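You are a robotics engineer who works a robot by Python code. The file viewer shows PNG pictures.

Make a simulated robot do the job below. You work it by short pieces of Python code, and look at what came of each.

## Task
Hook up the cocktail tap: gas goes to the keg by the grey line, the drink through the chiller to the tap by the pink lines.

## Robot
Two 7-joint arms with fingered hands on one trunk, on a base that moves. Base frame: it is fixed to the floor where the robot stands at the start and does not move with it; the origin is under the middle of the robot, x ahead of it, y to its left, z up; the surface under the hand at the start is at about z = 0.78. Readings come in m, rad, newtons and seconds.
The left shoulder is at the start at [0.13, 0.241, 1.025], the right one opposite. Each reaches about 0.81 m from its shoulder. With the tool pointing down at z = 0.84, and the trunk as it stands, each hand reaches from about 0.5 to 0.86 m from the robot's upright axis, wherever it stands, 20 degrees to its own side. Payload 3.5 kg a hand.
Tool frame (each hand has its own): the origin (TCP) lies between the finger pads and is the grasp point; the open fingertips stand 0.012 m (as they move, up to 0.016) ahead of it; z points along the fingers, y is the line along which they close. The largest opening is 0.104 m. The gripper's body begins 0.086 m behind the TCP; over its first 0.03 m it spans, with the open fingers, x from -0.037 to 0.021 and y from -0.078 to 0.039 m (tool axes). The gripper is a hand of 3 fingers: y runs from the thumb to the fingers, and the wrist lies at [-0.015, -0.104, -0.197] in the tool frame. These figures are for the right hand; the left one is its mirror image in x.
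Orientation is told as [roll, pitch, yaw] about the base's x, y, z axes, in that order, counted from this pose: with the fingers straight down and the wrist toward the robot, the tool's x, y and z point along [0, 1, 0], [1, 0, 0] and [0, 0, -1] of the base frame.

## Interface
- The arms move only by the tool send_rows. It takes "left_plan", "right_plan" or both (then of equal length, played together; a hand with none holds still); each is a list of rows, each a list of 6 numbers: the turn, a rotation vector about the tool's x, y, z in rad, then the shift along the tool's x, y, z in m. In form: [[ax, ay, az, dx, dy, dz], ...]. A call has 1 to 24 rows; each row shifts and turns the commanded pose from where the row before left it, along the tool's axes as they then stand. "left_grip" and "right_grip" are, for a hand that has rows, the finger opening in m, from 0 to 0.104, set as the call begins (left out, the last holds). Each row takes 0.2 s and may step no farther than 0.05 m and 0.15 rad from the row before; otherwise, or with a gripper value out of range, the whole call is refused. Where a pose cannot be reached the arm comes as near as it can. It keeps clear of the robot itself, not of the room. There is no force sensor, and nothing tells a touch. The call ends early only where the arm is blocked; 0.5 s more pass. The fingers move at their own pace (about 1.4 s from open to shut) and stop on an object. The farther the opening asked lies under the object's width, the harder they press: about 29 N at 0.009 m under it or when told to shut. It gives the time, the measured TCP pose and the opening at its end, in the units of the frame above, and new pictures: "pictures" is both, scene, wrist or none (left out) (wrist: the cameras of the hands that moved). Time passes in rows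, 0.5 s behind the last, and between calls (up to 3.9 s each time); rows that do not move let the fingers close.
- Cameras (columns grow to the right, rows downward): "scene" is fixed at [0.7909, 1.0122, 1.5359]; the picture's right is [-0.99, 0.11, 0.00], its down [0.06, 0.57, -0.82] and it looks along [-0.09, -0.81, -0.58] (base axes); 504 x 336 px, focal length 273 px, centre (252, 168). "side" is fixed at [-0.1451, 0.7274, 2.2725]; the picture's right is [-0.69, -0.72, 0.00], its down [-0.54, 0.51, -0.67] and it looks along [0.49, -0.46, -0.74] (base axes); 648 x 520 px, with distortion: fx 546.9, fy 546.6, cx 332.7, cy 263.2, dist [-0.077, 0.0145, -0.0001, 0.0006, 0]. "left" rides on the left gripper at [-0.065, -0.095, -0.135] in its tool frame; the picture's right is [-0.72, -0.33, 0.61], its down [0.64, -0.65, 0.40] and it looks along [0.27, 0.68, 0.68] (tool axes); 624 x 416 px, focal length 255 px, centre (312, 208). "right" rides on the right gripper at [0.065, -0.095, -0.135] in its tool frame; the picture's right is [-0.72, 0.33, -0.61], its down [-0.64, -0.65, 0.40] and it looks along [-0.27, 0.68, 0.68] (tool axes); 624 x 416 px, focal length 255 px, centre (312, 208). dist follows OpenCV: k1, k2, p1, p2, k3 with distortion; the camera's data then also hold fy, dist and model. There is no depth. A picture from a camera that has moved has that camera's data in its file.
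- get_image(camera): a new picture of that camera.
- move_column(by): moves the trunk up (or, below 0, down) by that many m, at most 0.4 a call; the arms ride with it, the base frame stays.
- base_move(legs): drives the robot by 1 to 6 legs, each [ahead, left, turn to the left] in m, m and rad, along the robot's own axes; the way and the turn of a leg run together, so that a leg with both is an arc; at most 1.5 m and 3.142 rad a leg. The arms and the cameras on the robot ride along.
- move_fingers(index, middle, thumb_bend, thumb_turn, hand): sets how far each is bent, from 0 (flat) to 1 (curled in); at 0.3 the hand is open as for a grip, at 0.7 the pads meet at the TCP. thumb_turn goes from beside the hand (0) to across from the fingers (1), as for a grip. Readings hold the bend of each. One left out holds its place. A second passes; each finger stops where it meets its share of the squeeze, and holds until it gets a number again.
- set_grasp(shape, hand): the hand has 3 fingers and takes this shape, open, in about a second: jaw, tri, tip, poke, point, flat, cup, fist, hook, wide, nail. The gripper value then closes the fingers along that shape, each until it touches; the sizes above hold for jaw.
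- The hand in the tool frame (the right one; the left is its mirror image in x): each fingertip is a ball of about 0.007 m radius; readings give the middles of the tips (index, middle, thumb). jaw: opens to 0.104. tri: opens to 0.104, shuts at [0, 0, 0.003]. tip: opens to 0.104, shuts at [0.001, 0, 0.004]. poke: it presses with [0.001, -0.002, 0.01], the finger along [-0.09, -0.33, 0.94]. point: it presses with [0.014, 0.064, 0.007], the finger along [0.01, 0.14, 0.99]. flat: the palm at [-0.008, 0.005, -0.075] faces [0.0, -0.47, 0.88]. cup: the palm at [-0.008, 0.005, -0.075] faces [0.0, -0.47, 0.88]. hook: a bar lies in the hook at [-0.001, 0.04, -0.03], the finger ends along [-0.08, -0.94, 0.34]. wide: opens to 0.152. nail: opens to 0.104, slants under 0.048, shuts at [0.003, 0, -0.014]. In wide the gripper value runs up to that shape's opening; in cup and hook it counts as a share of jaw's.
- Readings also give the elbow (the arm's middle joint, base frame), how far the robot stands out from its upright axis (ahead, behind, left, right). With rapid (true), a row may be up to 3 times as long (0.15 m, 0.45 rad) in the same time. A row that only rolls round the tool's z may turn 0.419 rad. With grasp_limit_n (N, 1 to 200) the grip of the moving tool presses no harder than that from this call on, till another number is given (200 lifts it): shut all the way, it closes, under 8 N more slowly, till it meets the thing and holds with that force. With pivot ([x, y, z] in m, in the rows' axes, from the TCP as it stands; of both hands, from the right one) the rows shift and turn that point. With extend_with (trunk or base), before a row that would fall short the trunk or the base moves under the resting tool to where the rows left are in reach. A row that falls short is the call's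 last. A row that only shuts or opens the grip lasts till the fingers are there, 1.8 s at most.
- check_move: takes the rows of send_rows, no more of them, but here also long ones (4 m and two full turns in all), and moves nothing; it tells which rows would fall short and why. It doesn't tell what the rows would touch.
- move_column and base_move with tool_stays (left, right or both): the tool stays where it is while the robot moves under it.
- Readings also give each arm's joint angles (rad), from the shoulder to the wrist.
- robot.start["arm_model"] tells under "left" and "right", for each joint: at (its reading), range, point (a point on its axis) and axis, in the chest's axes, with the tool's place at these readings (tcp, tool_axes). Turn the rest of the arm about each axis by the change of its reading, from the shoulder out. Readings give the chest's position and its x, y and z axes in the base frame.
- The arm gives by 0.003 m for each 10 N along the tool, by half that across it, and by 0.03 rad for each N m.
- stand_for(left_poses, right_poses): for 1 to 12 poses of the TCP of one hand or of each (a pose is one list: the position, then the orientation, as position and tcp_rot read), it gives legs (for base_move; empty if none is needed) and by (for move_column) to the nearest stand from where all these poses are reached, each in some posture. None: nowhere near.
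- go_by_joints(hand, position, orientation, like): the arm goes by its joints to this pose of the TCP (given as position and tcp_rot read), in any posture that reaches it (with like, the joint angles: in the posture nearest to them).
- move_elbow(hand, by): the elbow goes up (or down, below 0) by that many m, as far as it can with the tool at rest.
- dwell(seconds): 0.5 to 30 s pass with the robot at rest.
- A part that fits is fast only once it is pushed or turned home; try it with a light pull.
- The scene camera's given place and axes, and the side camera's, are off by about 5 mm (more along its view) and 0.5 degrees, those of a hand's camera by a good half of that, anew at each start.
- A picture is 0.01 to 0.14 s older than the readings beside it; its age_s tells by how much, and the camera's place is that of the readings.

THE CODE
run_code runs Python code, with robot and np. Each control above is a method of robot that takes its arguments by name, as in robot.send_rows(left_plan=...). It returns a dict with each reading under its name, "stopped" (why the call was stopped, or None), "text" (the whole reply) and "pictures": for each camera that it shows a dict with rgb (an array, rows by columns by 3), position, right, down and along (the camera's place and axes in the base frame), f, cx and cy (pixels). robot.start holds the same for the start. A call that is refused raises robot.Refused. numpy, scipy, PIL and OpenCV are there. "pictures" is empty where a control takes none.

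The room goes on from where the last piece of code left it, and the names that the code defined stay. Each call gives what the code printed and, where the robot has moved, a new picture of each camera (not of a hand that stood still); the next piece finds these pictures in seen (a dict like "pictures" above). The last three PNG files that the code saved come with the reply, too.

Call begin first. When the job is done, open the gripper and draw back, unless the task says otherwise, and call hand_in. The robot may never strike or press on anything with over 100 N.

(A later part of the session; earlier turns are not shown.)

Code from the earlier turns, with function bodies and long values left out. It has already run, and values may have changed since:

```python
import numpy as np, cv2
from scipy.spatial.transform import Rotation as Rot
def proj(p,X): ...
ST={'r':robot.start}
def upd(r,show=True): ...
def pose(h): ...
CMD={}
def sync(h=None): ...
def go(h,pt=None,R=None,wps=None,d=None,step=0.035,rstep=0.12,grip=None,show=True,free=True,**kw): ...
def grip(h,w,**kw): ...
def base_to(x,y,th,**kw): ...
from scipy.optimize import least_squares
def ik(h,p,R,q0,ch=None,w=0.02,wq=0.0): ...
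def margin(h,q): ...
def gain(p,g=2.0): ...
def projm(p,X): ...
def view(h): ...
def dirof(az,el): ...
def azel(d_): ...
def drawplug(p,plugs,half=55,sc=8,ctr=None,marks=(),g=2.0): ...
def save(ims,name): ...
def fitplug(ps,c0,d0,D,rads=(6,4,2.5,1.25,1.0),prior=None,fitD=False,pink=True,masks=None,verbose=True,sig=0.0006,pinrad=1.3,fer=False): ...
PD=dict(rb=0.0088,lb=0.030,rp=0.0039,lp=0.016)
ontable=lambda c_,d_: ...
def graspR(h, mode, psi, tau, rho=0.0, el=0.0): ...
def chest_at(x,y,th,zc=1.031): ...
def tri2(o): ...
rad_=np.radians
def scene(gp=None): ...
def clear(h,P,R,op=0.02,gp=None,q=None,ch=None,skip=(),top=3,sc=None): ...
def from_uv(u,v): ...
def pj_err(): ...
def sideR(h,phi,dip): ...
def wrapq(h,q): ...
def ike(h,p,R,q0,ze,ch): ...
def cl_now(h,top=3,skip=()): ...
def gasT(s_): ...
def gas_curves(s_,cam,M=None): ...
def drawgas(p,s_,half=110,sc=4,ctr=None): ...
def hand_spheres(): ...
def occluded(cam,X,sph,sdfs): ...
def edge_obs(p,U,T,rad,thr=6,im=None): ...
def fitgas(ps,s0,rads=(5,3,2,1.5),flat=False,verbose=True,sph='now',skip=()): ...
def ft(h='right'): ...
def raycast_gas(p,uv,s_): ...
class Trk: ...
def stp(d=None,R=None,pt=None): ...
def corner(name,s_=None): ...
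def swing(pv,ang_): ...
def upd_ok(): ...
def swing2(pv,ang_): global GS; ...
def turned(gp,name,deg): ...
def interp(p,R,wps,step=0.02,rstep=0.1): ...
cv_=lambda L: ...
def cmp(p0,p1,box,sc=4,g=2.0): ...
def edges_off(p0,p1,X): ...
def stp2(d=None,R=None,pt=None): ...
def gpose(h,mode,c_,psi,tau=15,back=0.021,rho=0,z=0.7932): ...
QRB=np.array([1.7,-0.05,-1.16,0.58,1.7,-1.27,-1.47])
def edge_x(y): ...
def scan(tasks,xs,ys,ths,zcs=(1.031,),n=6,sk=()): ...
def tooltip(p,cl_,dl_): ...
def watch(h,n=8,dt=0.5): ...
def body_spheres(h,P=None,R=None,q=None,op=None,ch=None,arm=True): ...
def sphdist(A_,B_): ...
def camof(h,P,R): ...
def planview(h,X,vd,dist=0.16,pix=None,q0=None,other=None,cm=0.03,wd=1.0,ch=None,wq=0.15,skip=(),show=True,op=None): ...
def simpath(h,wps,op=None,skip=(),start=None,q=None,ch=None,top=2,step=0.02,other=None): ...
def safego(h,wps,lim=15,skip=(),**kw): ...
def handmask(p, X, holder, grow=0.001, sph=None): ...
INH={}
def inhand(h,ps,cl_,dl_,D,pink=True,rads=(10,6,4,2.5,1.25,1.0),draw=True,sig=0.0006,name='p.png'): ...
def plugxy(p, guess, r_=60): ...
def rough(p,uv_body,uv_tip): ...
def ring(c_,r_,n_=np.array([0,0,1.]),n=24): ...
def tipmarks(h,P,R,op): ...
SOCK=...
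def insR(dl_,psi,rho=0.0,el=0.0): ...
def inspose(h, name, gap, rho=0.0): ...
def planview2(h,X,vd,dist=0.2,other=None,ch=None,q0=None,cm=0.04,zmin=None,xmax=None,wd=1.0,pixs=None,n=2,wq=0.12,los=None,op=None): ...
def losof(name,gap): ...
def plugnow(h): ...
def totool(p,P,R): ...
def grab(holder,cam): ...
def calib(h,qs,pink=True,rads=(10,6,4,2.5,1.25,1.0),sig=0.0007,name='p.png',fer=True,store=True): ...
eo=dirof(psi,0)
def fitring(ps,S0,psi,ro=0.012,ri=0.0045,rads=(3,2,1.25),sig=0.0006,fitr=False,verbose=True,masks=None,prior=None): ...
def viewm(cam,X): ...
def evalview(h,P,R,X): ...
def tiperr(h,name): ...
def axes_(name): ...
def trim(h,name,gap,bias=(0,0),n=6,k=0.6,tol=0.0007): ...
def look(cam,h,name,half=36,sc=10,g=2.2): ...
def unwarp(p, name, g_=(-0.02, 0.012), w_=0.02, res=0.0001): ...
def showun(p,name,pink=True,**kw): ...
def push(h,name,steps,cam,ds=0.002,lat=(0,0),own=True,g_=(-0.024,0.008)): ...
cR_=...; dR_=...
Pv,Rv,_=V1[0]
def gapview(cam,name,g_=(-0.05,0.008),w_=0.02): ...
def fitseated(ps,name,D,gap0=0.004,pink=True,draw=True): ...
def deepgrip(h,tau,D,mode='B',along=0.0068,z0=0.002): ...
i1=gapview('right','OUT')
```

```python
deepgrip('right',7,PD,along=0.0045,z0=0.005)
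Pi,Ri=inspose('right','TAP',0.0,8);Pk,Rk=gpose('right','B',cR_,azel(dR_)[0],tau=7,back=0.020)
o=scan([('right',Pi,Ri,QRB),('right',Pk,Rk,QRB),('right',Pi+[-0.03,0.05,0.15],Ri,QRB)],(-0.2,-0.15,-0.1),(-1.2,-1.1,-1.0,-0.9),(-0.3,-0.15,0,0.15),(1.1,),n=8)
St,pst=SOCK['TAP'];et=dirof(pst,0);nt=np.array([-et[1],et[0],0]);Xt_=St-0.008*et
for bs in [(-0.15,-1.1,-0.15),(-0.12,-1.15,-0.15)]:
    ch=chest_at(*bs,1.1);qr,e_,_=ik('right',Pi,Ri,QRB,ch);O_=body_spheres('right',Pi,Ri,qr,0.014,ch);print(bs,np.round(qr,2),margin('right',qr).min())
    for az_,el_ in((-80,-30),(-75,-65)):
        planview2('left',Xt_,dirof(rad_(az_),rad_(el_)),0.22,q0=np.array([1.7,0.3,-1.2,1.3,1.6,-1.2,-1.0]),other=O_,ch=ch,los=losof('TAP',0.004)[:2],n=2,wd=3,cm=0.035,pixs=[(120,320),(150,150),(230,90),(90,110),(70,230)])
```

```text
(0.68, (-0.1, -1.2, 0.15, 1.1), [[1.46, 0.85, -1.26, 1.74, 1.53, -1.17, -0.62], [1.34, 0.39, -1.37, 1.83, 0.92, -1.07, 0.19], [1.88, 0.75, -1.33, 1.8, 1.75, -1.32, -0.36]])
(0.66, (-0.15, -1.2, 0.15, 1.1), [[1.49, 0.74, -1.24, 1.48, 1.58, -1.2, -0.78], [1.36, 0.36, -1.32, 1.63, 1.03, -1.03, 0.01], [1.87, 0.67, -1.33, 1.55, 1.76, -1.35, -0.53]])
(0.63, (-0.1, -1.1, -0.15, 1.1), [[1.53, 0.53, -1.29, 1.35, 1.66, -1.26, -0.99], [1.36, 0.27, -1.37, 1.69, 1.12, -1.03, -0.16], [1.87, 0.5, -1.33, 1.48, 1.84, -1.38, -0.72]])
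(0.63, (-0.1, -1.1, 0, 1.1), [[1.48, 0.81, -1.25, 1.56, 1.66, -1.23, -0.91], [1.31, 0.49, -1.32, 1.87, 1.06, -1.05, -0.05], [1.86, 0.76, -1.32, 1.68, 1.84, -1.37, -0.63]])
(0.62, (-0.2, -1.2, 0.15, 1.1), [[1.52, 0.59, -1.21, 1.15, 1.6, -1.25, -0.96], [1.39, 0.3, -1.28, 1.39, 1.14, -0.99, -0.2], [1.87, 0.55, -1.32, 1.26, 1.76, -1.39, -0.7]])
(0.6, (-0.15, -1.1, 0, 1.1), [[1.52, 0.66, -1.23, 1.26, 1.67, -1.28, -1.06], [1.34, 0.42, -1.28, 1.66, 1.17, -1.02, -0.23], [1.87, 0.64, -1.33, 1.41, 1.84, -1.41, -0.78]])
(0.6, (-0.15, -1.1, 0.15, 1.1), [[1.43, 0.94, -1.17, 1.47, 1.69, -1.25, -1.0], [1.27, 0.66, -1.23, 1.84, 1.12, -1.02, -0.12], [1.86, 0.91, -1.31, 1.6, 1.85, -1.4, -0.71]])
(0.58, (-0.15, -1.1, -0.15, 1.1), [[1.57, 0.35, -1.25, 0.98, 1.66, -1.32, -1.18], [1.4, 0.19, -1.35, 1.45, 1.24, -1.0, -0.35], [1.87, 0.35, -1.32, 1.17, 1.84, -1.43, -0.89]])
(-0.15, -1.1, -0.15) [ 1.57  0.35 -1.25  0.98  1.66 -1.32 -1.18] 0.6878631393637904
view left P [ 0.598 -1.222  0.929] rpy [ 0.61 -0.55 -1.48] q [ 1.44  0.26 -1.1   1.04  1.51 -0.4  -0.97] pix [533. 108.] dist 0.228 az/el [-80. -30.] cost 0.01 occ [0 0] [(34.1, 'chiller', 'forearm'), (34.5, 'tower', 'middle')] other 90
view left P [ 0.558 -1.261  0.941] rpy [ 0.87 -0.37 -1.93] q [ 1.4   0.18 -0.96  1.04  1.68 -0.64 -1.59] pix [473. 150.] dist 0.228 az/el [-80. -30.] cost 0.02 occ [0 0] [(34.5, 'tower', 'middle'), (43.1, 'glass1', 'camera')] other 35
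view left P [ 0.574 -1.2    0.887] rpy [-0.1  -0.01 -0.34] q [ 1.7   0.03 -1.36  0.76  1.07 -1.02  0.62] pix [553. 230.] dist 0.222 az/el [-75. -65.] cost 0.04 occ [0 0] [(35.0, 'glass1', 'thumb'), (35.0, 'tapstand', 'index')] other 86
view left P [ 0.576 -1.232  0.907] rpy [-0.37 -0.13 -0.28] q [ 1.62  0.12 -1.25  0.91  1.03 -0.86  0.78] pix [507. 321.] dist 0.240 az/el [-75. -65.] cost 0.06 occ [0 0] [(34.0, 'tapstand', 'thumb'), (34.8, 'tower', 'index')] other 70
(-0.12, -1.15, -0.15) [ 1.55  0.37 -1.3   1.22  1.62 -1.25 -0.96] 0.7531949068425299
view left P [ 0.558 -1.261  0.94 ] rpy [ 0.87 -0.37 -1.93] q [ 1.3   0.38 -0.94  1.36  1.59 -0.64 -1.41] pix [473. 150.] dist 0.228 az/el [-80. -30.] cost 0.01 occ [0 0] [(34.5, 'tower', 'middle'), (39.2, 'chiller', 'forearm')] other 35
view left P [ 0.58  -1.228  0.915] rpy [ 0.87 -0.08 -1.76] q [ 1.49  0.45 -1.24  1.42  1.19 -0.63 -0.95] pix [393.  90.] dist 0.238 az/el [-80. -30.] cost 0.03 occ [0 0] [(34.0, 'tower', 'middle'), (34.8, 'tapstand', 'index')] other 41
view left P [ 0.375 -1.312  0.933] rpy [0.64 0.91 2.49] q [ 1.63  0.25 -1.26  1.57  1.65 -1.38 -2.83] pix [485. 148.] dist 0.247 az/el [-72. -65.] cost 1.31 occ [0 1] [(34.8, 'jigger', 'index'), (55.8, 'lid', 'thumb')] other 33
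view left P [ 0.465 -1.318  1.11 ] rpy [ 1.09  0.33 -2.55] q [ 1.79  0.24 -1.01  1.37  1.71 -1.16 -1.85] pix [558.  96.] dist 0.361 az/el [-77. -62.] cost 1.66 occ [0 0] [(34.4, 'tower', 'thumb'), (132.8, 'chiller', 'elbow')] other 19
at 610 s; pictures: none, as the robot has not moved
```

```python
safego('right',[(Pv+[-0.03,-0.02,0.02],Rv),(np.array([0.33,-1.10,1.05]),graspR('right','B',rad_(-13),rad_(7)))],step=0.025)
safego('left',[(np.array([0.39,-0.80,1.10]),CMD['left'][1])],step=0.025)
base_to(-0.13,-1.14,-0.1);cl_now('left');cl_now('right')
Pi,Ri=inspose('right','TAP',0.008,8)
offs=[-0.02*et+0.05*nt+[0,0,0.12],-0.005*et+0.045*nt+[0,0,0.06],-0.005*et+0.07*nt+[0,0,0.02]]
for o_ in offs: print(np.round(proj(camof('right',Pi+o_,Ri),St)),clear('right',Pi+o_,Ri,0.026))
```

```text
seg 0 ikerr 0.0000 margin 0.76 q [ 1.45  0.61 -1.1   1.42  2.1  -0.72 -1.69] [(35.1, 'chiller', 'index'), (79.8, 'glass1', 'thumb')] other 120
 seg 1 ikerr 0.0001 margin 0.61 q [ 1.95  0.71 -1.34  1.47  2.06 -1.39 -0.85] [(70.1, 'chiller', 'index'), (99.0, 'glass1', 'thumb')] other 121
right at [ 0.331  -1.1005  1.0493] [-0.126, 0.0, 1.348] meas-cmd mm [ 1.  -0.5 -0.7] rot [-0.001 -0.004  0.004] open 0.0257 bend [0.6, 0.61, 0.6, 1.0] elb [0.0521, -1.3021, 1.1581] q [1.99, 0.712, -1.398, 1.473, 2.101, -1.365, -0.867] t 612.3
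 seg 0 ikerr 0.0000 margin 0.37 q [ 1.89  0.7  -1.01  1.7   1.78 -1.64 -0.67] [(106.0, 'chiller', 'middle'), (247.4, 'table', 'index'), (275.4, 'redbox', 'thumb')] other 168
left at [ 0.3918 -0.8009  1.1021] [0.317, 0.18, -1.918] meas-cmd mm [ 1.8 -0.9  2.1] rot [-0.003 -0.003  0.   ] open 0.0284 bend [0.59, 0.6, 0.58, 1.0] elb [0.2998, -0.5074, 1.1404] q [1.869, 0.689, -0.972, 1.691, 1.761, -1.658, -0.67] t 613.6
t 620.2 stopped stopped in leg 1: the robot was blocked (the scanner: something stands in an arm's way); the commanded pose is now the measured one base [-0.129, -1.1052, -0.288] trunk [-0.203, 0.551]
  left [0.4147, -1.0984, 1.1001] [0.317, 0.181, -1.913] open 0.0284 elb [0.3169, -0.8073, 1.1386] q [1.868, 0.689, -0.972, 1.693, 1.761, -1.658, -0.668]
  right [0.3542, -1.3995, 1.0526] [-0.122, -0.001, 1.352] open 0.0257 elb [0.0811, -1.602, 1.1596] q [1.99, 0.71, -1.398, 1.47, 2.103, -1.368, -0.866]
   clear [(177.5, 'chiller', 'thumb'), (181.4, 'tower', 'middle'), (205.4, 'glass1', 'index')]
   clear [(-17.3, 'sidewall', 'elbow'), (118.7, 'lid', 'middle'), (148.7, 'tower', 'middle')]
[244. 349.] [(53.5, 'tower', 'wrist'), (87.4, 'jigger', 'thumb'), (90.8, 'tapstand', 'middle')]
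[268. 346.] [(36.9, 'tapstand', 'middle'), (39.5, 'tower', 'wrist'), (48.4, 'jigger', 'thumb')]
[280. 395.] [(17.7, 'glass1', 'middle'), (37.4, 'tower', 'wrist'), (41.3, 'tapstand', 'thumb')]
at 620 s; pictures: scene, right, left, side
```

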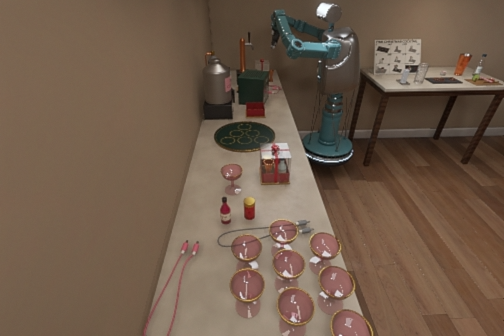

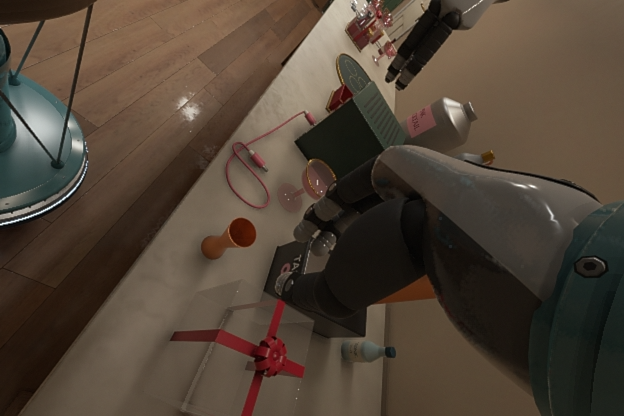

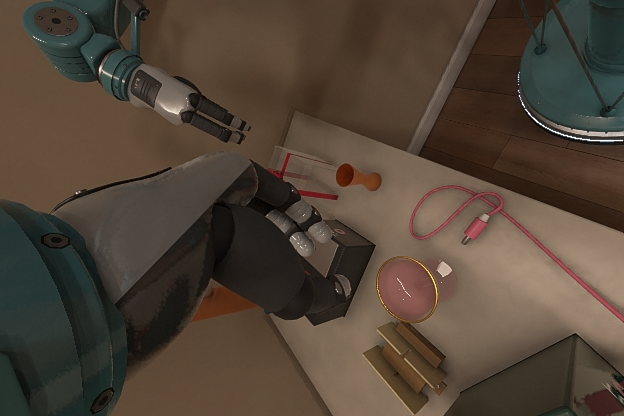

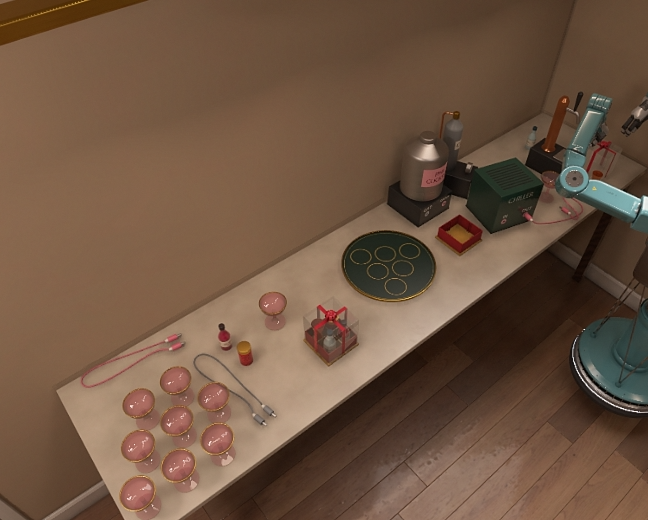

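```python
def basecheck(x,y,th,turn_first=False):
    bx,by,bh=ST['r']['robot x, y, heading'];Sx=np.concatenate([body_spheres('left'),body_spheres('right')]);sc=scene();worst={}
    L_=Sx[:,:2]-[bx,by]
    path=([(bx,by,bh+(th-bh)*t_) for t_ in np.linspace(0,1,10)]+[(bx+(x-bx)*t_,by+(y-by)*t_,th) for t_ in np.linspace(0,1,30)]) if turn_first else ([(bx+(x-bx)*t_,by+(y-by)*t_,bh) for t_ in np.linspace(0,1,30)]+[(x,y,bh+(th-bh)*t_) for t_ in np.linspace(0,1,10)])
    for x_,y_,h_ in path:
        Rz=Rot.from_euler('z',h_-bh).as_matrix()[:2,:2];X=np.c_[L_@Rz.T+[x_,y_],Sx[:,2]]
        for k,f_ in sc.items(): worst[k]=min(worst.get(k,9),float((f_(X)-Sx[:,3]).min()))
    o=sorted((round(v*1000),k) for k,v in worst.items())[:3];print('base path',o);return o[0][0]
def drive(x,y,th,turn_first=False,lim=40):
    if basecheck(x,y,th,turn_first)<lim: print('NOT DRIVEN');return False
    if turn_first:
        bh=ST['r']['robot x, y, heading'][2]
        if abs(th-bh)>0.01: upd(robot.base_move(legs=[[0,0,float(th-bh)]]),False)
    base_to(x,y,th);return True
go('left',d=[-0.01,0.08,0.0],step=0.02)
wr=[(np.array([0.385,-1.30,1.04]),CMD['right'][1])];simpath('right',wr);go('right',wps=wr,step=0.02);cl_now('right')
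drive(-0.13,-1.13,-0.1,turn_first=True,lim=10)
```

```text
left at [ 0.4041 -1.0194  1.1   ] [0.317, 0.179, -1.913] meas-cmd mm [-0.6 -1.  -0.1] rot [-0.002  0.001  0.   ] open 0.0284 bend [0.59, 0.6, 0.58, 1.0] elb [0.2901, -0.7445, 1.128] q [1.812, 0.915, -0.876, 1.806, 1.864, -1.714, -0.747] t 621.7
 seg 0 ikerr 0.0000 margin 0.66 q [ 1.98  0.47 -1.42  1.43  2.02 -1.24 -0.71] [(-10.4, 'sidewall', 'elbow'), (112.7, 'lid', 'thumb'), (115.7, 'tower', 'middle')] other 182
right at [ 0.3854 -1.3002  1.0369] [-0.12, 0.001, 1.35] meas-cmd mm [ 0.4 -0.2 -3.1] rot [-0.002  0.002 -0.002] open 0.0257 bend [0.6, 0.61, 0.6, 1.0] elb [0.1303, -1.5521, 1.1638] q [1.977, 0.469, -1.424, 1.424, 2.019, -1.246, -0.71] t 623.3
   clear [(37.4, 'sidewall', 'elbow'), (115.2, 'tower', 'middle'), (117.8, 'lid', 'thumb')]
base path [(37, 'sidewall'), (83, 'tower'), (118, 'lid')]
t 625.9 stopped None base [-0.1281, -1.1319, -0.104] trunk [-0.204, 0.55]
  left [0.3765, -0.9427, 1.1002] [0.317, 0.182, -1.722] open 0.0284 elb [0.2155, -0.697, 1.1253] q [1.81, 0.915, -0.878, 1.806, 1.864, -1.714, -0.749]
  right [0.4098, -1.2239, 1.0377] [-0.121, 0.0, 1.542] open 0.0257 elb [0.2086, -1.5169, 1.1657] q [1.977, 0.471, -1.422, 1.424, 2.019, -1.246, -0.712]
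at 626 s; pictures: scene, right, left, side
```

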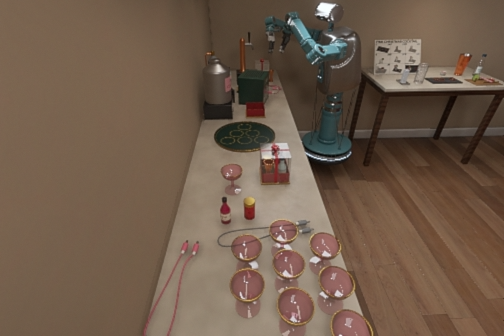

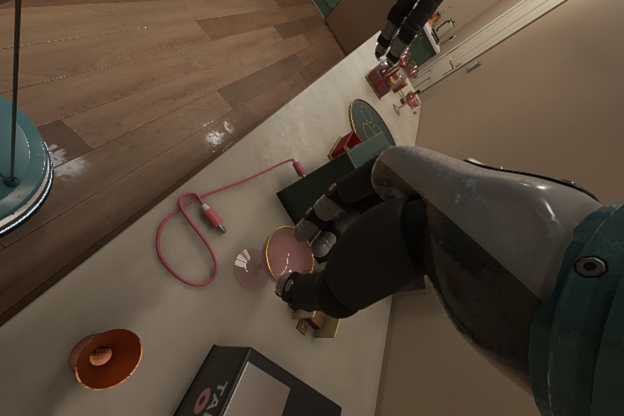

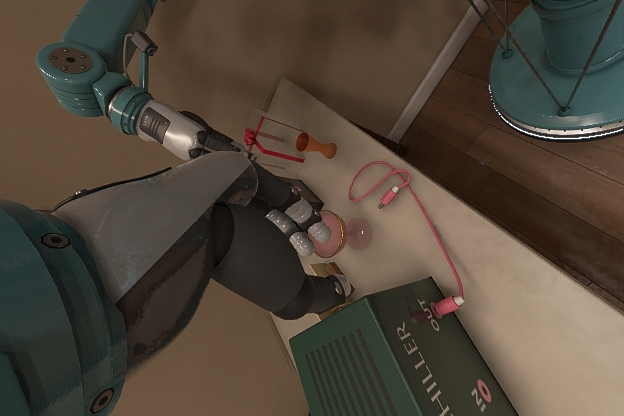

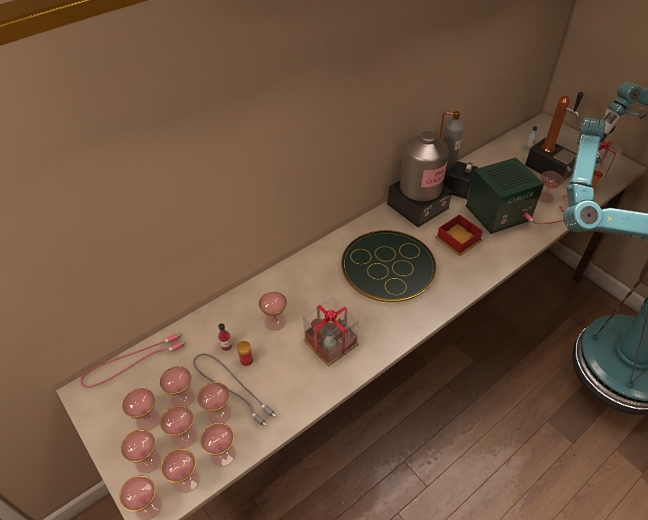

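```python
VT=[]
offs=[-0.02*et+0.04*nt+[0,0,0.12],-0.005*et+0.045*nt+[0,0,0.06],-0.005*et+0.062*nt+[0,0,0.025]]
for o_ in offs:
    if not safego('right',[(Pi+o_,Ri)],step=0.02,lim=15): break
    VT.append(viewm('right',St))
cl_now('right')
St1=fitring(VT,St,pst,rads=(4,3,2,1.25),fitr=True)
save([drawplug(p_,[],half=30,sc=8,ctr=St,marks=[ring(St1+o_,0.012,et),ring(St1+o_,0.0046,et)],g=1.8) for p_,o_ in zip(VT,fitring.off)],'p.png')
```

```text
seg 0 ikerr 0.0000 margin 0.76 q [ 1.88  0.47 -1.52  1.37  1.9  -1.24 -0.81] [(58.6, 'tower', 'wrist'), (72.5, 'sidewall', 'elbow')] other 193
right at [ 0.4362 -1.264   0.9571] [-0.125, 0.14, 1.528] meas-cmd mm [ 0.6 -0.2  2.2] rot [-0.    -0.003 -0.002] open 0.0257 bend [0.6, 0.61, 0.6, 1.0] elb [0.2091, -1.5156, 1.1354] q [1.894, 0.471, -1.527, 1.363, 1.911, -1.232, -0.81] t 627.4
 seg 0 ikerr 0.0000 margin 0.80 q [ 1.78  0.43 -1.56  1.29  1.86 -1.15 -0.88] [(36.9, 'tapstand', 'middle'), (43.5, 'tower', 'wrist'), (73.9, 'jigger', 'thumb')] other 240
right at [ 0.4515 -1.2612  0.8956] [-0.125, 0.14, 1.528] meas-cmd mm [ 0.7 -1.8  0.7] rot [-0.    -0.003 -0.002] open 0.0257 bend [0.6, 0.61, 0.6, 1.0] elb [0.2193, -1.5078, 1.1032] q [1.772, 0.431, -1.543, 1.29, 1.847, -1.155, -0.878] t 628.7
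 seg 0 ikerr 0.0000 margin 0.79 q [ 1.71  0.38 -1.56  1.27  1.81 -1.09 -0.88] [(25.7, 'glass1', 'middle'), (33.6, 'tapstand', 'middle')] other 263
right at [ 0.4526 -1.2421  0.8608] [-0.124, 0.142, 1.536] meas-cmd mm [1.2 0.3 0.9] rot [-0.002 -0.002  0.006] open 0.0257 bend [0.6, 0.61, 0.6, 1.0] elb [0.2212, -1.4916, 1.0877] q [1.719, 0.375, -1.581, 1.251, 1.82, -1.087, -0.89] t 629.7
   clear [(25.1, 'glass1', 'middle'), (36.7, 'tapstand', 'middle'), (37.0, 'tower', 'wrist')]
ring [ 0.496  -1.3037  0.8298] r [0.0121 0.0044] n [72, 72, 72] med 0.21 [[0.1, 0.1, 0.0], [-0.2, -0.6, -0.3], [0.1, 0.5, 0.3]]
at 630 s; pictures: scene, right, side, p.png
```

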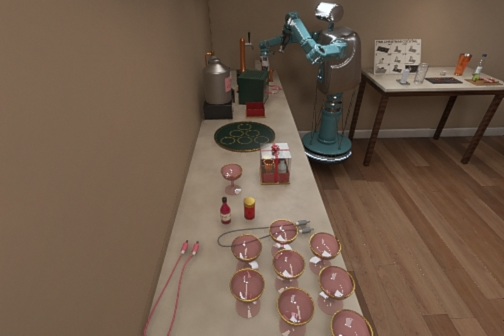

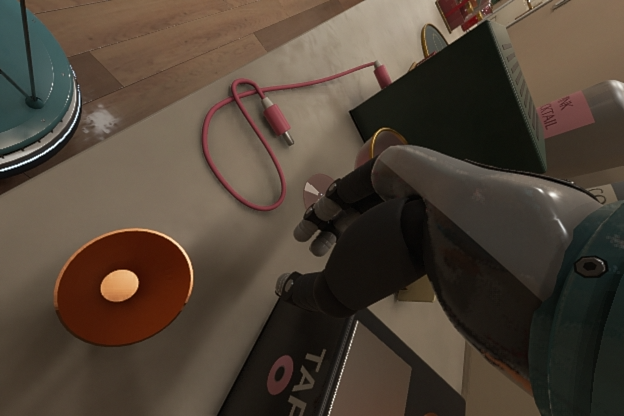

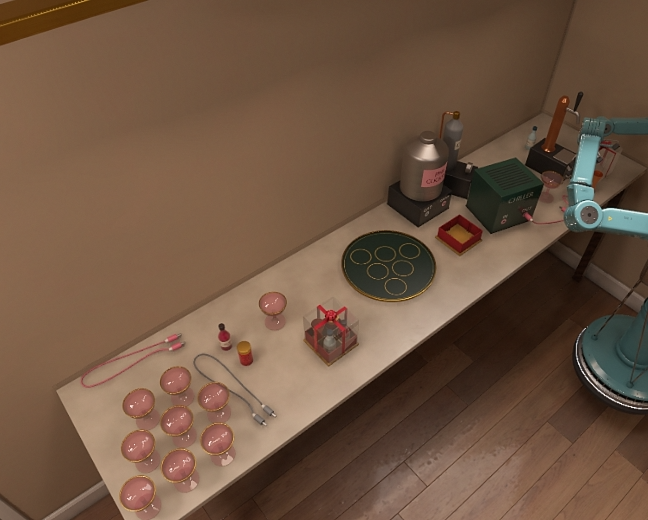

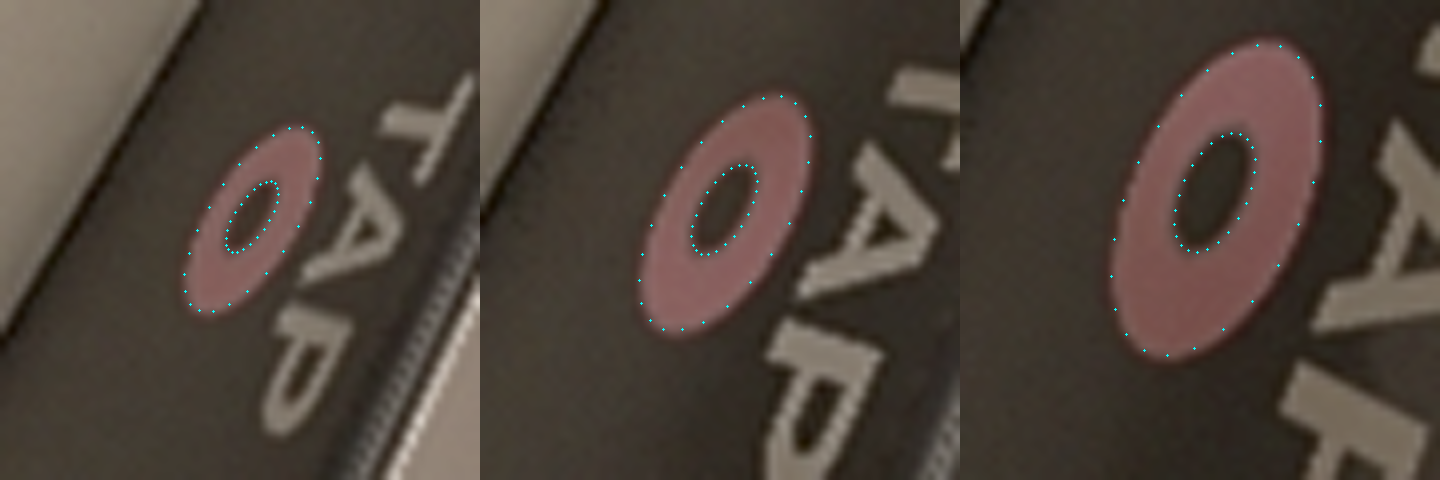

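```python
def faceheading(ps,S_,psi_,span=(-0.045,0.045),zs=(0.78,),rads=(5,3,1.5)):
    z=np.r_[0,psi_,zs];tt=np.linspace(*span,40)
    def pts(z,k): 
        e_=dirof(z[1],0);X=S_+z[0]*e_+tt[:,None]*np.array([-e_[1],e_[0],0]);X[:,2]=z[2+k];return X
    out=[]
    for p_ in ps:
        z=np.r_[0,psi_,zs]
        for rad in rads:
            obs=[]
            for k in range(len(zs)):
                U=projm(p_,pts(z,k));ok,q,N=edge_obs(p_,U,np.gradient(U,axis=0),rad,thr=8)
                if p_.get('mask') is not None: ok&=~p_['mask'][np.clip(U[:,1].round().astype(int),0,415),np.clip(U[:,0].round().astype(int),0,623)]
                obs.append((ok,q,N))
            def f(z):
                e=np.concatenate([((projm(p_,pts(z,k))-q)*N).sum(1)[ok] for k,(ok,q,N) in enumerate(obs)])/0.35
                return np.r_[np.sign(e)*1.5*np.sqrt(np.log1p((e/1.5)**2)),(z[2:]-zs)/np.r_[1e-5,[0.003]*(len(zs)-1)],z[0]/0.005]
            z=least_squares(f,z,x_scale=[.001,.01]+[.001]*len(zs)).x
        out.append(z);print('off %.1f mm heading %.1f'%(z[0]*1000,np.degrees(z[1])),z[2:].round(4),[int(o[0].sum()) for o in obs])
    return out
o=faceheading(VT,St1,pst);o=faceheading(VT,St1,pst,zs=(0.78,0.868))
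for dp in(-4,-2,0,2,4):
    fitring(VT,St1,pst+rad_(dp),rads=(2,1.25))
```

```text
off 0.4 mm heading -1.0 [0.78] [40]
off 0.0 mm heading -1.1 [0.78] [40]
off 0.5 mm heading -0.9 [0.78] [35]
off 0.4 mm heading -1.0 [0.78   0.8634] [40, 14]
off 0.0 mm heading -1.1 [0.78   0.8633] [40, 15]
off 0.5 mm heading -0.9 [0.78   0.8638] [35, 9]
ring [ 0.4953 -1.3038  0.8307] r [0.012  0.0045] n [72, 72, 67] med 0.34 [[0.2, 0.1, 0.1], [-0.3, -0.7, -0.2], [0.1, 0.6, 0.1]]
ring [ 0.4951 -1.3038  0.8311] r [0.012  0.0045] n [72, 72, 72] med 0.29 [[0.2, 0.0, 0.1], [-0.3, -0.6, -0.2], [0.1, 0.6, 0.1]]
ring [ 0.4949 -1.3038  0.8315] r [0.012  0.0045] n [72, 72, 72] med 0.21 [[0.2, 0.0, 0.1], [-0.2, -0.6, -0.3], [-0.0, 0.6, 0.2]]
ring [ 0.4951 -1.3039  0.8313] r [0.012  0.0045] n [72, 72, 72] med 0.19 [[0.3, 0.0, 0.0], [-0.2, -0.7, -0.3], [-0.0, 0.6, 0.3]]
ring [ 0.4955 -1.3038  0.8306] r [0.012  0.0045] n [72, 72, 72] med 0.26 [[0.2, 0.1, -0.0], [-0.2, -0.6, -0.2], [-0.0, 0.6, 0.3]]
at 630 s; pictures: none, as the robot has not moved
```

```python
pst=rad_(-1.0);et=dirof(pst,0);nt=np.array([-et[1],et[0],0]);SOCK['TAP']=(np.array([0.4961,-1.3037,0.8298]),pst)
Pk,Rk=gpose('right','B',cR_,azel(dR_)[0],tau=7,back=0.0195)
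safego('right',[(np.array([0.43,-1.24,0.94]),Ri),(Pk+[0,0,0.14],Rk),(Pk+[0,0,0.06],Rk)],step=0.02)
p1=viewm('right',cR_)
cR_,dR_,_=fitplug([p1],cR_,dR_,PD,prior=ontable,masks=[p1['mask']])
Pk,Rk=gpose('right','B',cR_,azel(dR_)[0],tau=7,back=0.0195)
save(drawplug(p1,[(cR_,dR_,PD)],half=60,sc=7,g=1.8,marks=tipmarks('right',Pk,Rk,0.026)),'p.png')
```

```text
seg 0 ikerr 0.0000 margin 0.80 q [ 1.85  0.44 -1.53  1.4   1.86 -1.19 -0.75] [(32.1, 'glass1', 'middle'), (41.2, 'tapstand', 'middle'), (47.6, 'tower', 'wrist')] other 218
 seg 1 ikerr 0.0000 margin 0.64 q [ 1.86  0.24 -1.58  1.6   1.57 -0.92 -0.09] [(51.1, 'glass1', 'middle'), (68.0, 'tower', 'wrist'), (107.5, 'chiller', 'middle')] other 105
 seg 2 ikerr 0.0000 margin 0.64 q [ 1.72  0.23 -1.66  1.59  1.42 -0.81 -0.08] [(44.4, 'glass1', 'middle'), (61.5, 'table', 'index'), (107.5, 'chiller', 'middle')] other 116
right at [ 0.3831 -1.0961  0.8526] [-0.116, -0.003, 1.332] meas-cmd mm [ 0.1  1.1 -0.6] rot [0.004 0.005 0.003] open 0.0257 bend [0.6, 0.61, 0.6, 1.0] elb [0.2338, -1.45, 1.0915] q [1.754, 0.225, -1.71, 1.574, 1.471, -0.768, -0.089] t 633.5
plug c [ 0.3877 -1.0979  0.7889] az/el deg [-12.9  -0.4] n [(56, 8)] med px 0.12
at 633 s; pictures: scene, right, side, p.png
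```

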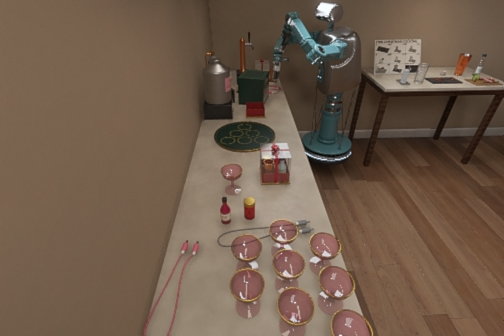

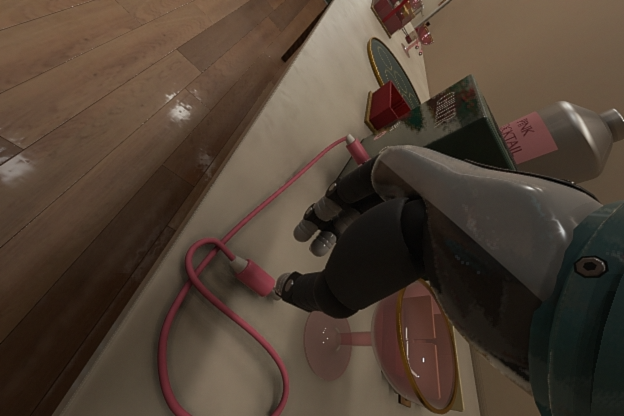

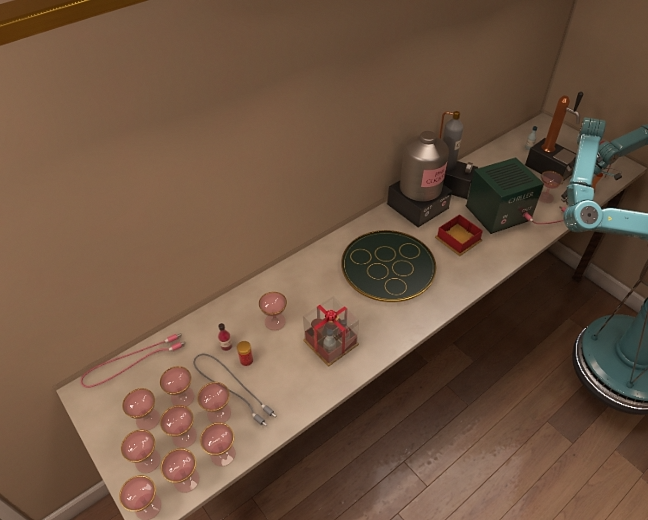

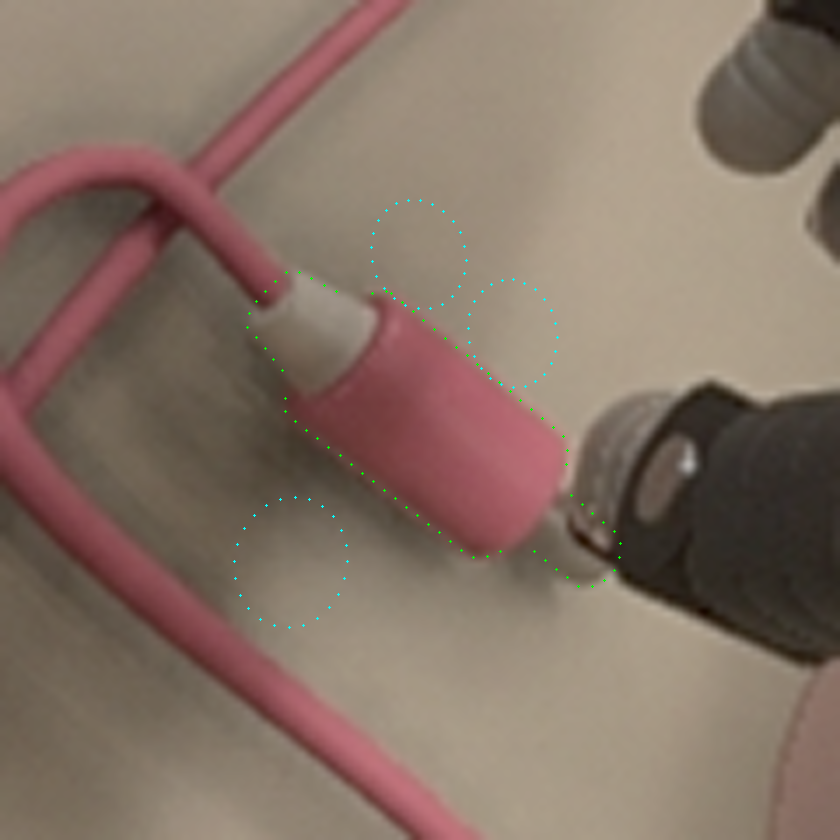

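```python
def descend(h,P,R,press=0.0012):
    go(h,P+[0,0,0.02],R,step=0.012,show=False);go(h,P+[0,0,0.008],R,step=0.006,show=False,free=False)
    es=[]
    for k in range(3):
        es.append(pose(h)[0][:2]-P[:2]);go(h,d=np.r_[-0.6*es[-1],-0.002],show=False,free=False)
    for k in range(3):
        e_=pose(h)[0]-P;cz=CMD[h][0][2]
        go(h,d=np.r_[-0.4*e_[:2],-0.0015],show=False,free=False);print('  at',np.round((pose(h)[0]-P)*1000,1),'cmd z %.4f'%CMD[h][0][2])
def closeup(h,D,c_,d_,F=10,lift=0.024):
    p3=view(h);cl_,dl_=p3['R'].T@(c_-p3['P']),p3['R'].T@d_;INH[h]=(cl_,dl_,D);print('expected',np.round(cl_*1000,1),np.round(dl_,3))
    grip(h,0.0,grasp_limit_n=F);upd(robot.dwell(seconds=0.5),False);p4=view(h)
    go(h,d=[0,0,lift],step=0.008);p5=view(h);print(ST['r'][h+'_opening'],ST['r'][h+'_fingertips'])
    save([drawplug(p_,[(*tooltip(p_,cl_,dl_),D)],half=45,sc=6,g=2.0) for p_ in(p3,p4,p5)],'p.png')
Pk[2]=0.7928
descend('right',Pk,Rk)
closeup('right',PD,cR_,dR_)
```

```text
at [-0.2  0.6 -0.3] cmd z 0.7933
  at [-0.7  0.7  0.9] cmd z 0.7918
  at [-1.6  1.5  0.4] cmd z 0.7903
expected [-4.7 -1.8  4.6] [-0.992  0.003  0.125]
right at [ 0.3817 -1.0953  0.793 ] [-0.118, -0.004, 1.344] meas-cmd mm [-1.2  1.9  2.7] rot [ 0.005  0.003 -0.002] open 0.017 bend [0.64, 0.65, 0.64, 1.0] elb [0.2362, -1.4421, 1.0596] q [1.653, 0.201, -1.775, 1.508, 1.403, -0.675, -0.122] t 639.9
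  tips [[0.0058, 0.0158, 0.0038], [-0.0114, 0.0136, 0.0037], [-0.0004, -0.0142, 0.0018]]
right at [ 0.3828 -1.0974  0.8137] [-0.117, 0.002, 1.343] meas-cmd mm [-0.1 -0.2 -0.6] rot [-0.001  0.005 -0.003] open 0.0163 bend [0.64, 0.65, 0.64, 1.0] elb [0.2366, -1.4448, 1.0723] q [1.689, 0.213, -1.749, 1.539, 1.426, -0.721, -0.112] t 641.7
0.0163 [[0.0053, 0.0153, 0.0045], [-0.0114, 0.0136, 0.0037], [-0.0004, -0.0142, 0.0018]]
at 642 s; pictures: scene, right, side, p.png
```

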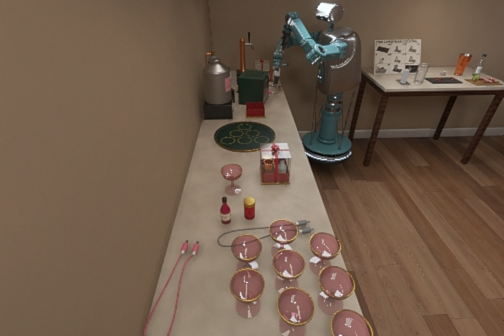

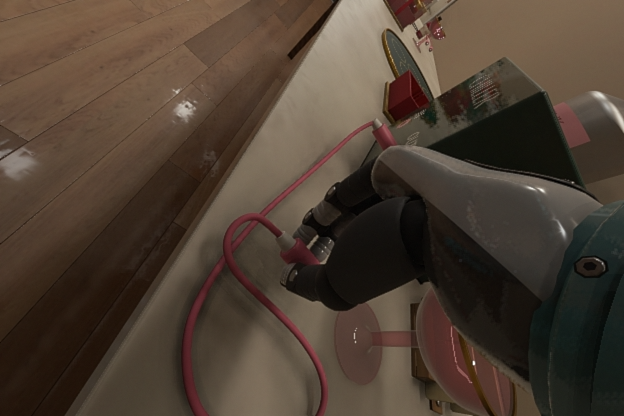

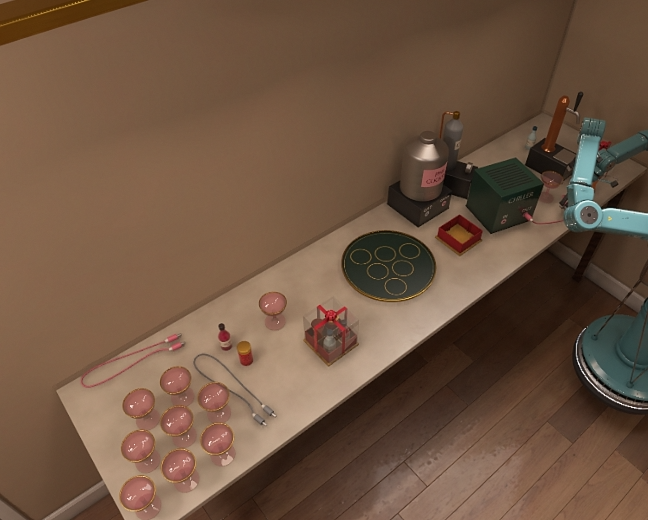

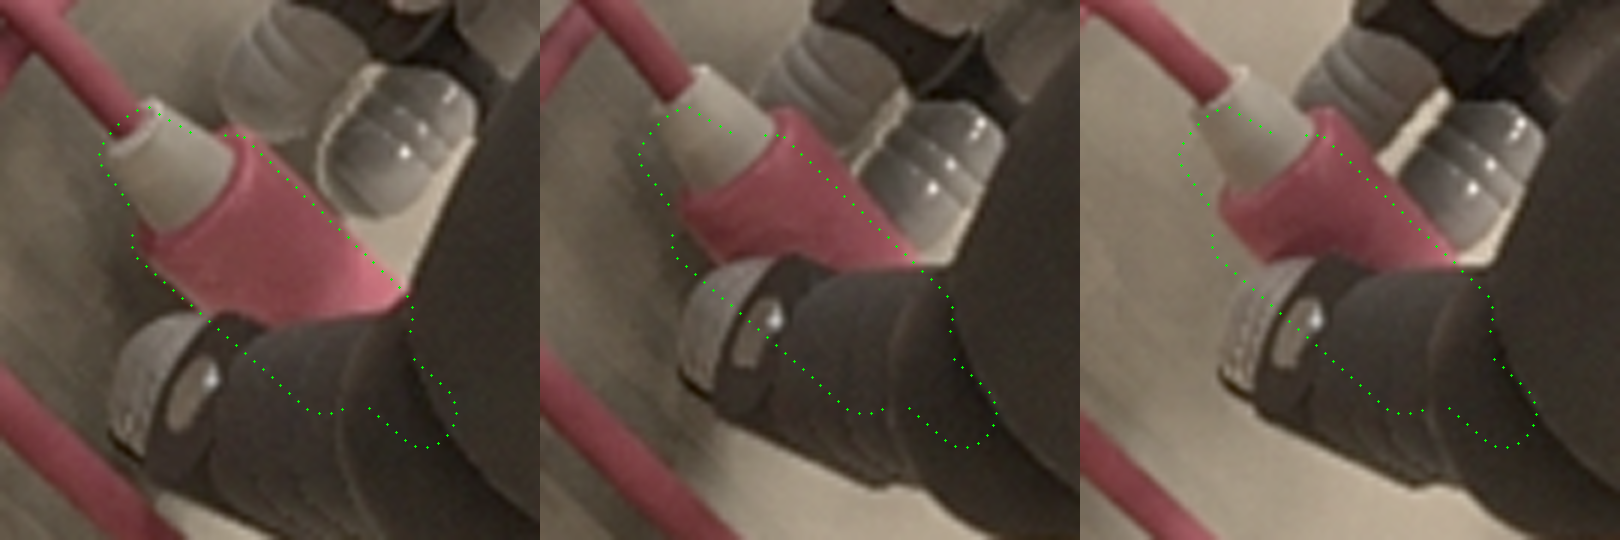

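```python
INH['right']=(np.array([-0.0042,0.0005,0.0046]),np.array([-0.989,-0.08,0.125]),PD)
safego('right',[(np.array([0.385,-1.13,0.93]),CMD['right'][1]),(np.array([0.39,-1.17,1.06]),CMD['right'][1])],step=0.015,skip=('table',))
c_,d_=plugnow('right');X_=c_+0.015*d_
V1=planview2('left',X_,dirof(rad_(-115),rad_(0)),0.15,los=[c_+0.031*d_,c_+0.016*d_],n=4,cm=0.045)
```

```text
seg 0 ikerr 0.0000 margin 0.64 q [ 1.86  0.34 -1.59  1.65  1.62 -0.91 -0.17] [(38.0, 'glass1', 'middle'), (113.2, 'chiller', 'middle'), (113.8, 'sidewall', 'elbow')] other 132
 seg 1 ikerr 0.0000 margin 0.75 q [ 2.04  0.4  -1.41  1.55  1.86 -1.17 -0.29] [(70.0, 'glass1', 'middle'), (94.8, 'sidewall', 'elbow'), (127.8, 'tower', 'wrist')] other 115
right at [ 0.3911 -1.1703  1.0596] [-0.117, 0.002, 1.343] meas-cmd mm [ 1.1 -0.3 -0.4] rot [-0.001  0.004 -0.002] open 0.0161 bend [0.64, 0.66, 0.64, 1.0] elb [0.2121, -1.4955, 1.1921] q [2.089, 0.394, -1.468, 1.539, 1.909, -1.143, -0.302] t 646.0
view left P [ 0.513 -1.214  1.074] rpy [ 0.81 -0.64 -2.28] q [ 1.44  0.15 -0.51  0.97  1.92 -1.28 -1.66] pix [393.  89.] dist 0.149 az/el [-114.   -0.] cost 0.03 occ [0 0] [(51.6, 'tower', 'middle'), (79.1, 'chiller', 'forearm')] other 45
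view left P [ 0.532 -1.207  1.031] rpy [-0.34 -0.87 -1.3 ] q [ 1.46  0.08 -0.46  0.64  1.94 -1.29 -1.1 ] pix [514. 119.] dist 0.149 az/el [-114.   -0.] cost 0.04 occ [0 0] [(44.4, 'chiller', 'forearm'), (58.2, 'tower', 'index')] other 98
view left P [ 0.513 -1.195  0.987] rpy [ 0.53 -0.18 -2.22] q [ 1.63  0.2  -0.96  0.88  1.88 -1.36 -1.66] pix [244.  68.] dist 0.160 az/el [-115.    0.] cost 0.07 occ [0 0] [(68.3, 'tower', 'middle'), (87.2, 'chiller', 'camera')] other 42
view left P [ 0.482 -1.218  1.068] rpy [-0.42 -1.07 -1.48] q [ 1.49 -0.   -0.36  0.52  2.09 -1.51 -1.2 ] pix [452. 219.] dist 0.147 az/el [-111.   -1.] cost 0.09 occ [0 0] [(44.9, 'chiller', 'wrist'), (56.1, 'tower', 'middle')] other 68
at 646 s; pictures: scene, right, side
```

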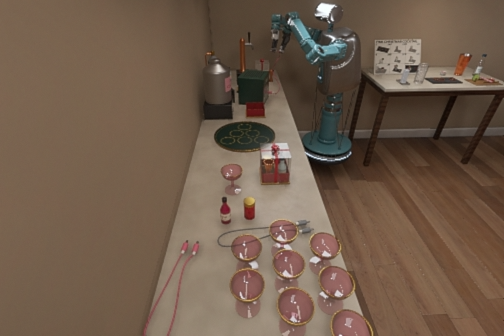

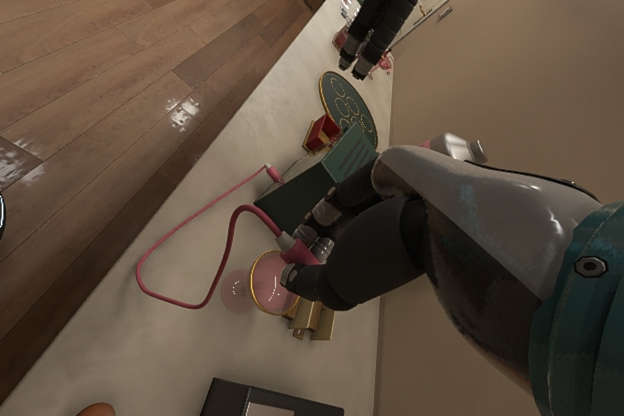

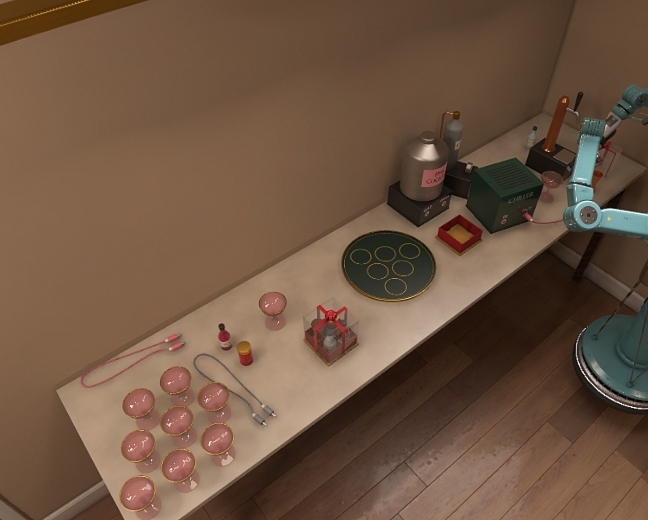

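```python
def ownfit(h,tau,zoff=0.0042,pink=True,rads=(5,3,2,1.25,1.0),grow=-0.0012,sa=0.015):
    p_=view(h);cl_,dl_,D=INH[h];sg=np.sign(dl_[0]);dn=np.array([-sg*np.sin(rad_(tau)),0,np.cos(rad_(tau))])
    m=handmask(p_,p_['P']+p_['R']@cl_,h,grow=grow,sph=body_spheres(h,p_['P'],p_['R'],op=max(0,ST['r'][h+'_opening'])-0.001,arm=False))
    q_=totool(p_,p_['P'],p_['R']);q_['mask']=m
    cl_,dl_,_=fitplug([q_],cl_,dl_,D,rads=rads,masks=[m],pink=pink,fer=True,pinrad=0 if (sg>0)==(h=='left') else 1.3,prior=lambda c_,d_:np.r_[(c_@dn-zoff)/0.0004,(d_@dn)/sa])
    print('in hand c',np.round(cl_*1000,1),'d',np.round(dl_,3),'tip',np.round((cl_+0.031*dl_)*1000,1));INH[h]=(cl_,dl_,D)
    z_=dict(q_);z_['rgb']=np.where(m[...,None],q_['rgb']*np.array([1,1,1.3]),q_['rgb']).clip(0,255).astype(np.uint8)
    return drawplug(z_,[(cl_,dl_,D)],half=45,sc=8,g=2.0)
save(ownfit('right',7),'p.png')
```

```text
plug c [-0.0031  0.0007  0.0046] az/el deg [-173.1    6.9] n [(16, 0)] med px 0.15  
in hand c [-3.1  0.7  4.6] d [-0.986 -0.119  0.12 ] tip [-33.6  -3.    8.3]
at 646 s; pictures: p.png
```

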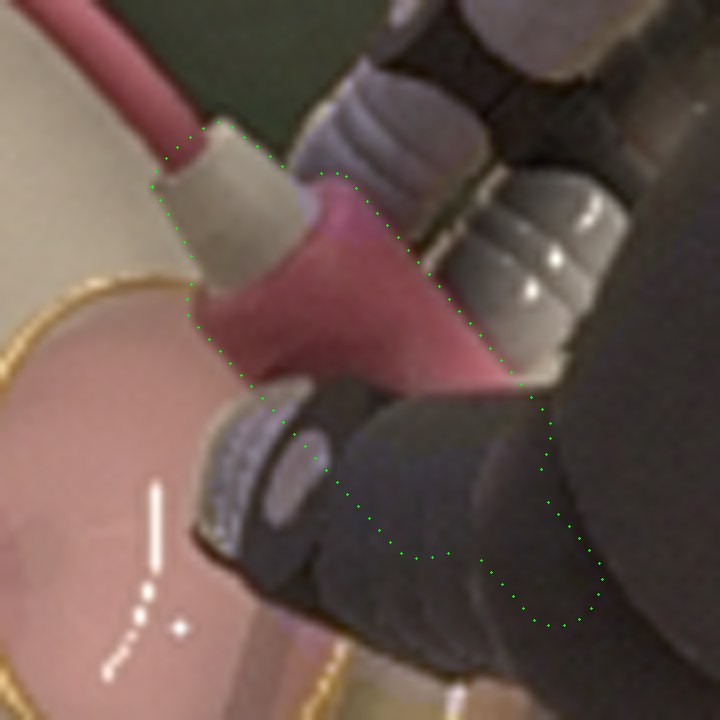

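```python
St,pst=SOCK['TAP'];Pi,Ri=inspose('right','TAP',0.008,8)
Rz_=lambda a_:Rot.from_euler('z',rad_(a_)).as_matrix()
safego('right',[(np.array([0.40,-1.26,1.08]),Rz_(-20)@Ri),(np.array([0.425,-1.255,0.96]),Rz_(-20)@Ri)],step=0.015)
pa_=view('right');pb_=view('left');save([gain(pa_,1.8),gain(pb_,1.8)],'p.png')
```

```text
seg 0 ikerr 0.0000 margin 0.62 q [ 2.14  0.49 -1.46  1.44  1.97 -1.38 -0.44] [(69.2, 'sidewall', 'elbow'), (105.1, 'tower', 'palm')] other 139
 seg 1 ikerr 0.0000 margin 0.65 q [ 1.93  0.5  -1.55  1.49  1.81 -1.18 -0.48] [(66.0, 'sidewall', 'elbow'), (74.7, 'tower', 'flange')] other 204
right at [ 0.4238 -1.2538  0.9594] [-0.107, 0.153, 1.322] meas-cmd mm [-1.2  1.2 -0.6] rot [-0.001 -0.004 -0.002] open 0.0153 bend [0.65, 0.66, 0.65, 1.0] elb [0.206, -1.524, 1.1417] q [1.908, 0.49, -1.548, 1.489, 1.798, -1.173, -0.482] t 649.7
at 650 s; pictures: scene, right, side, p.png
```

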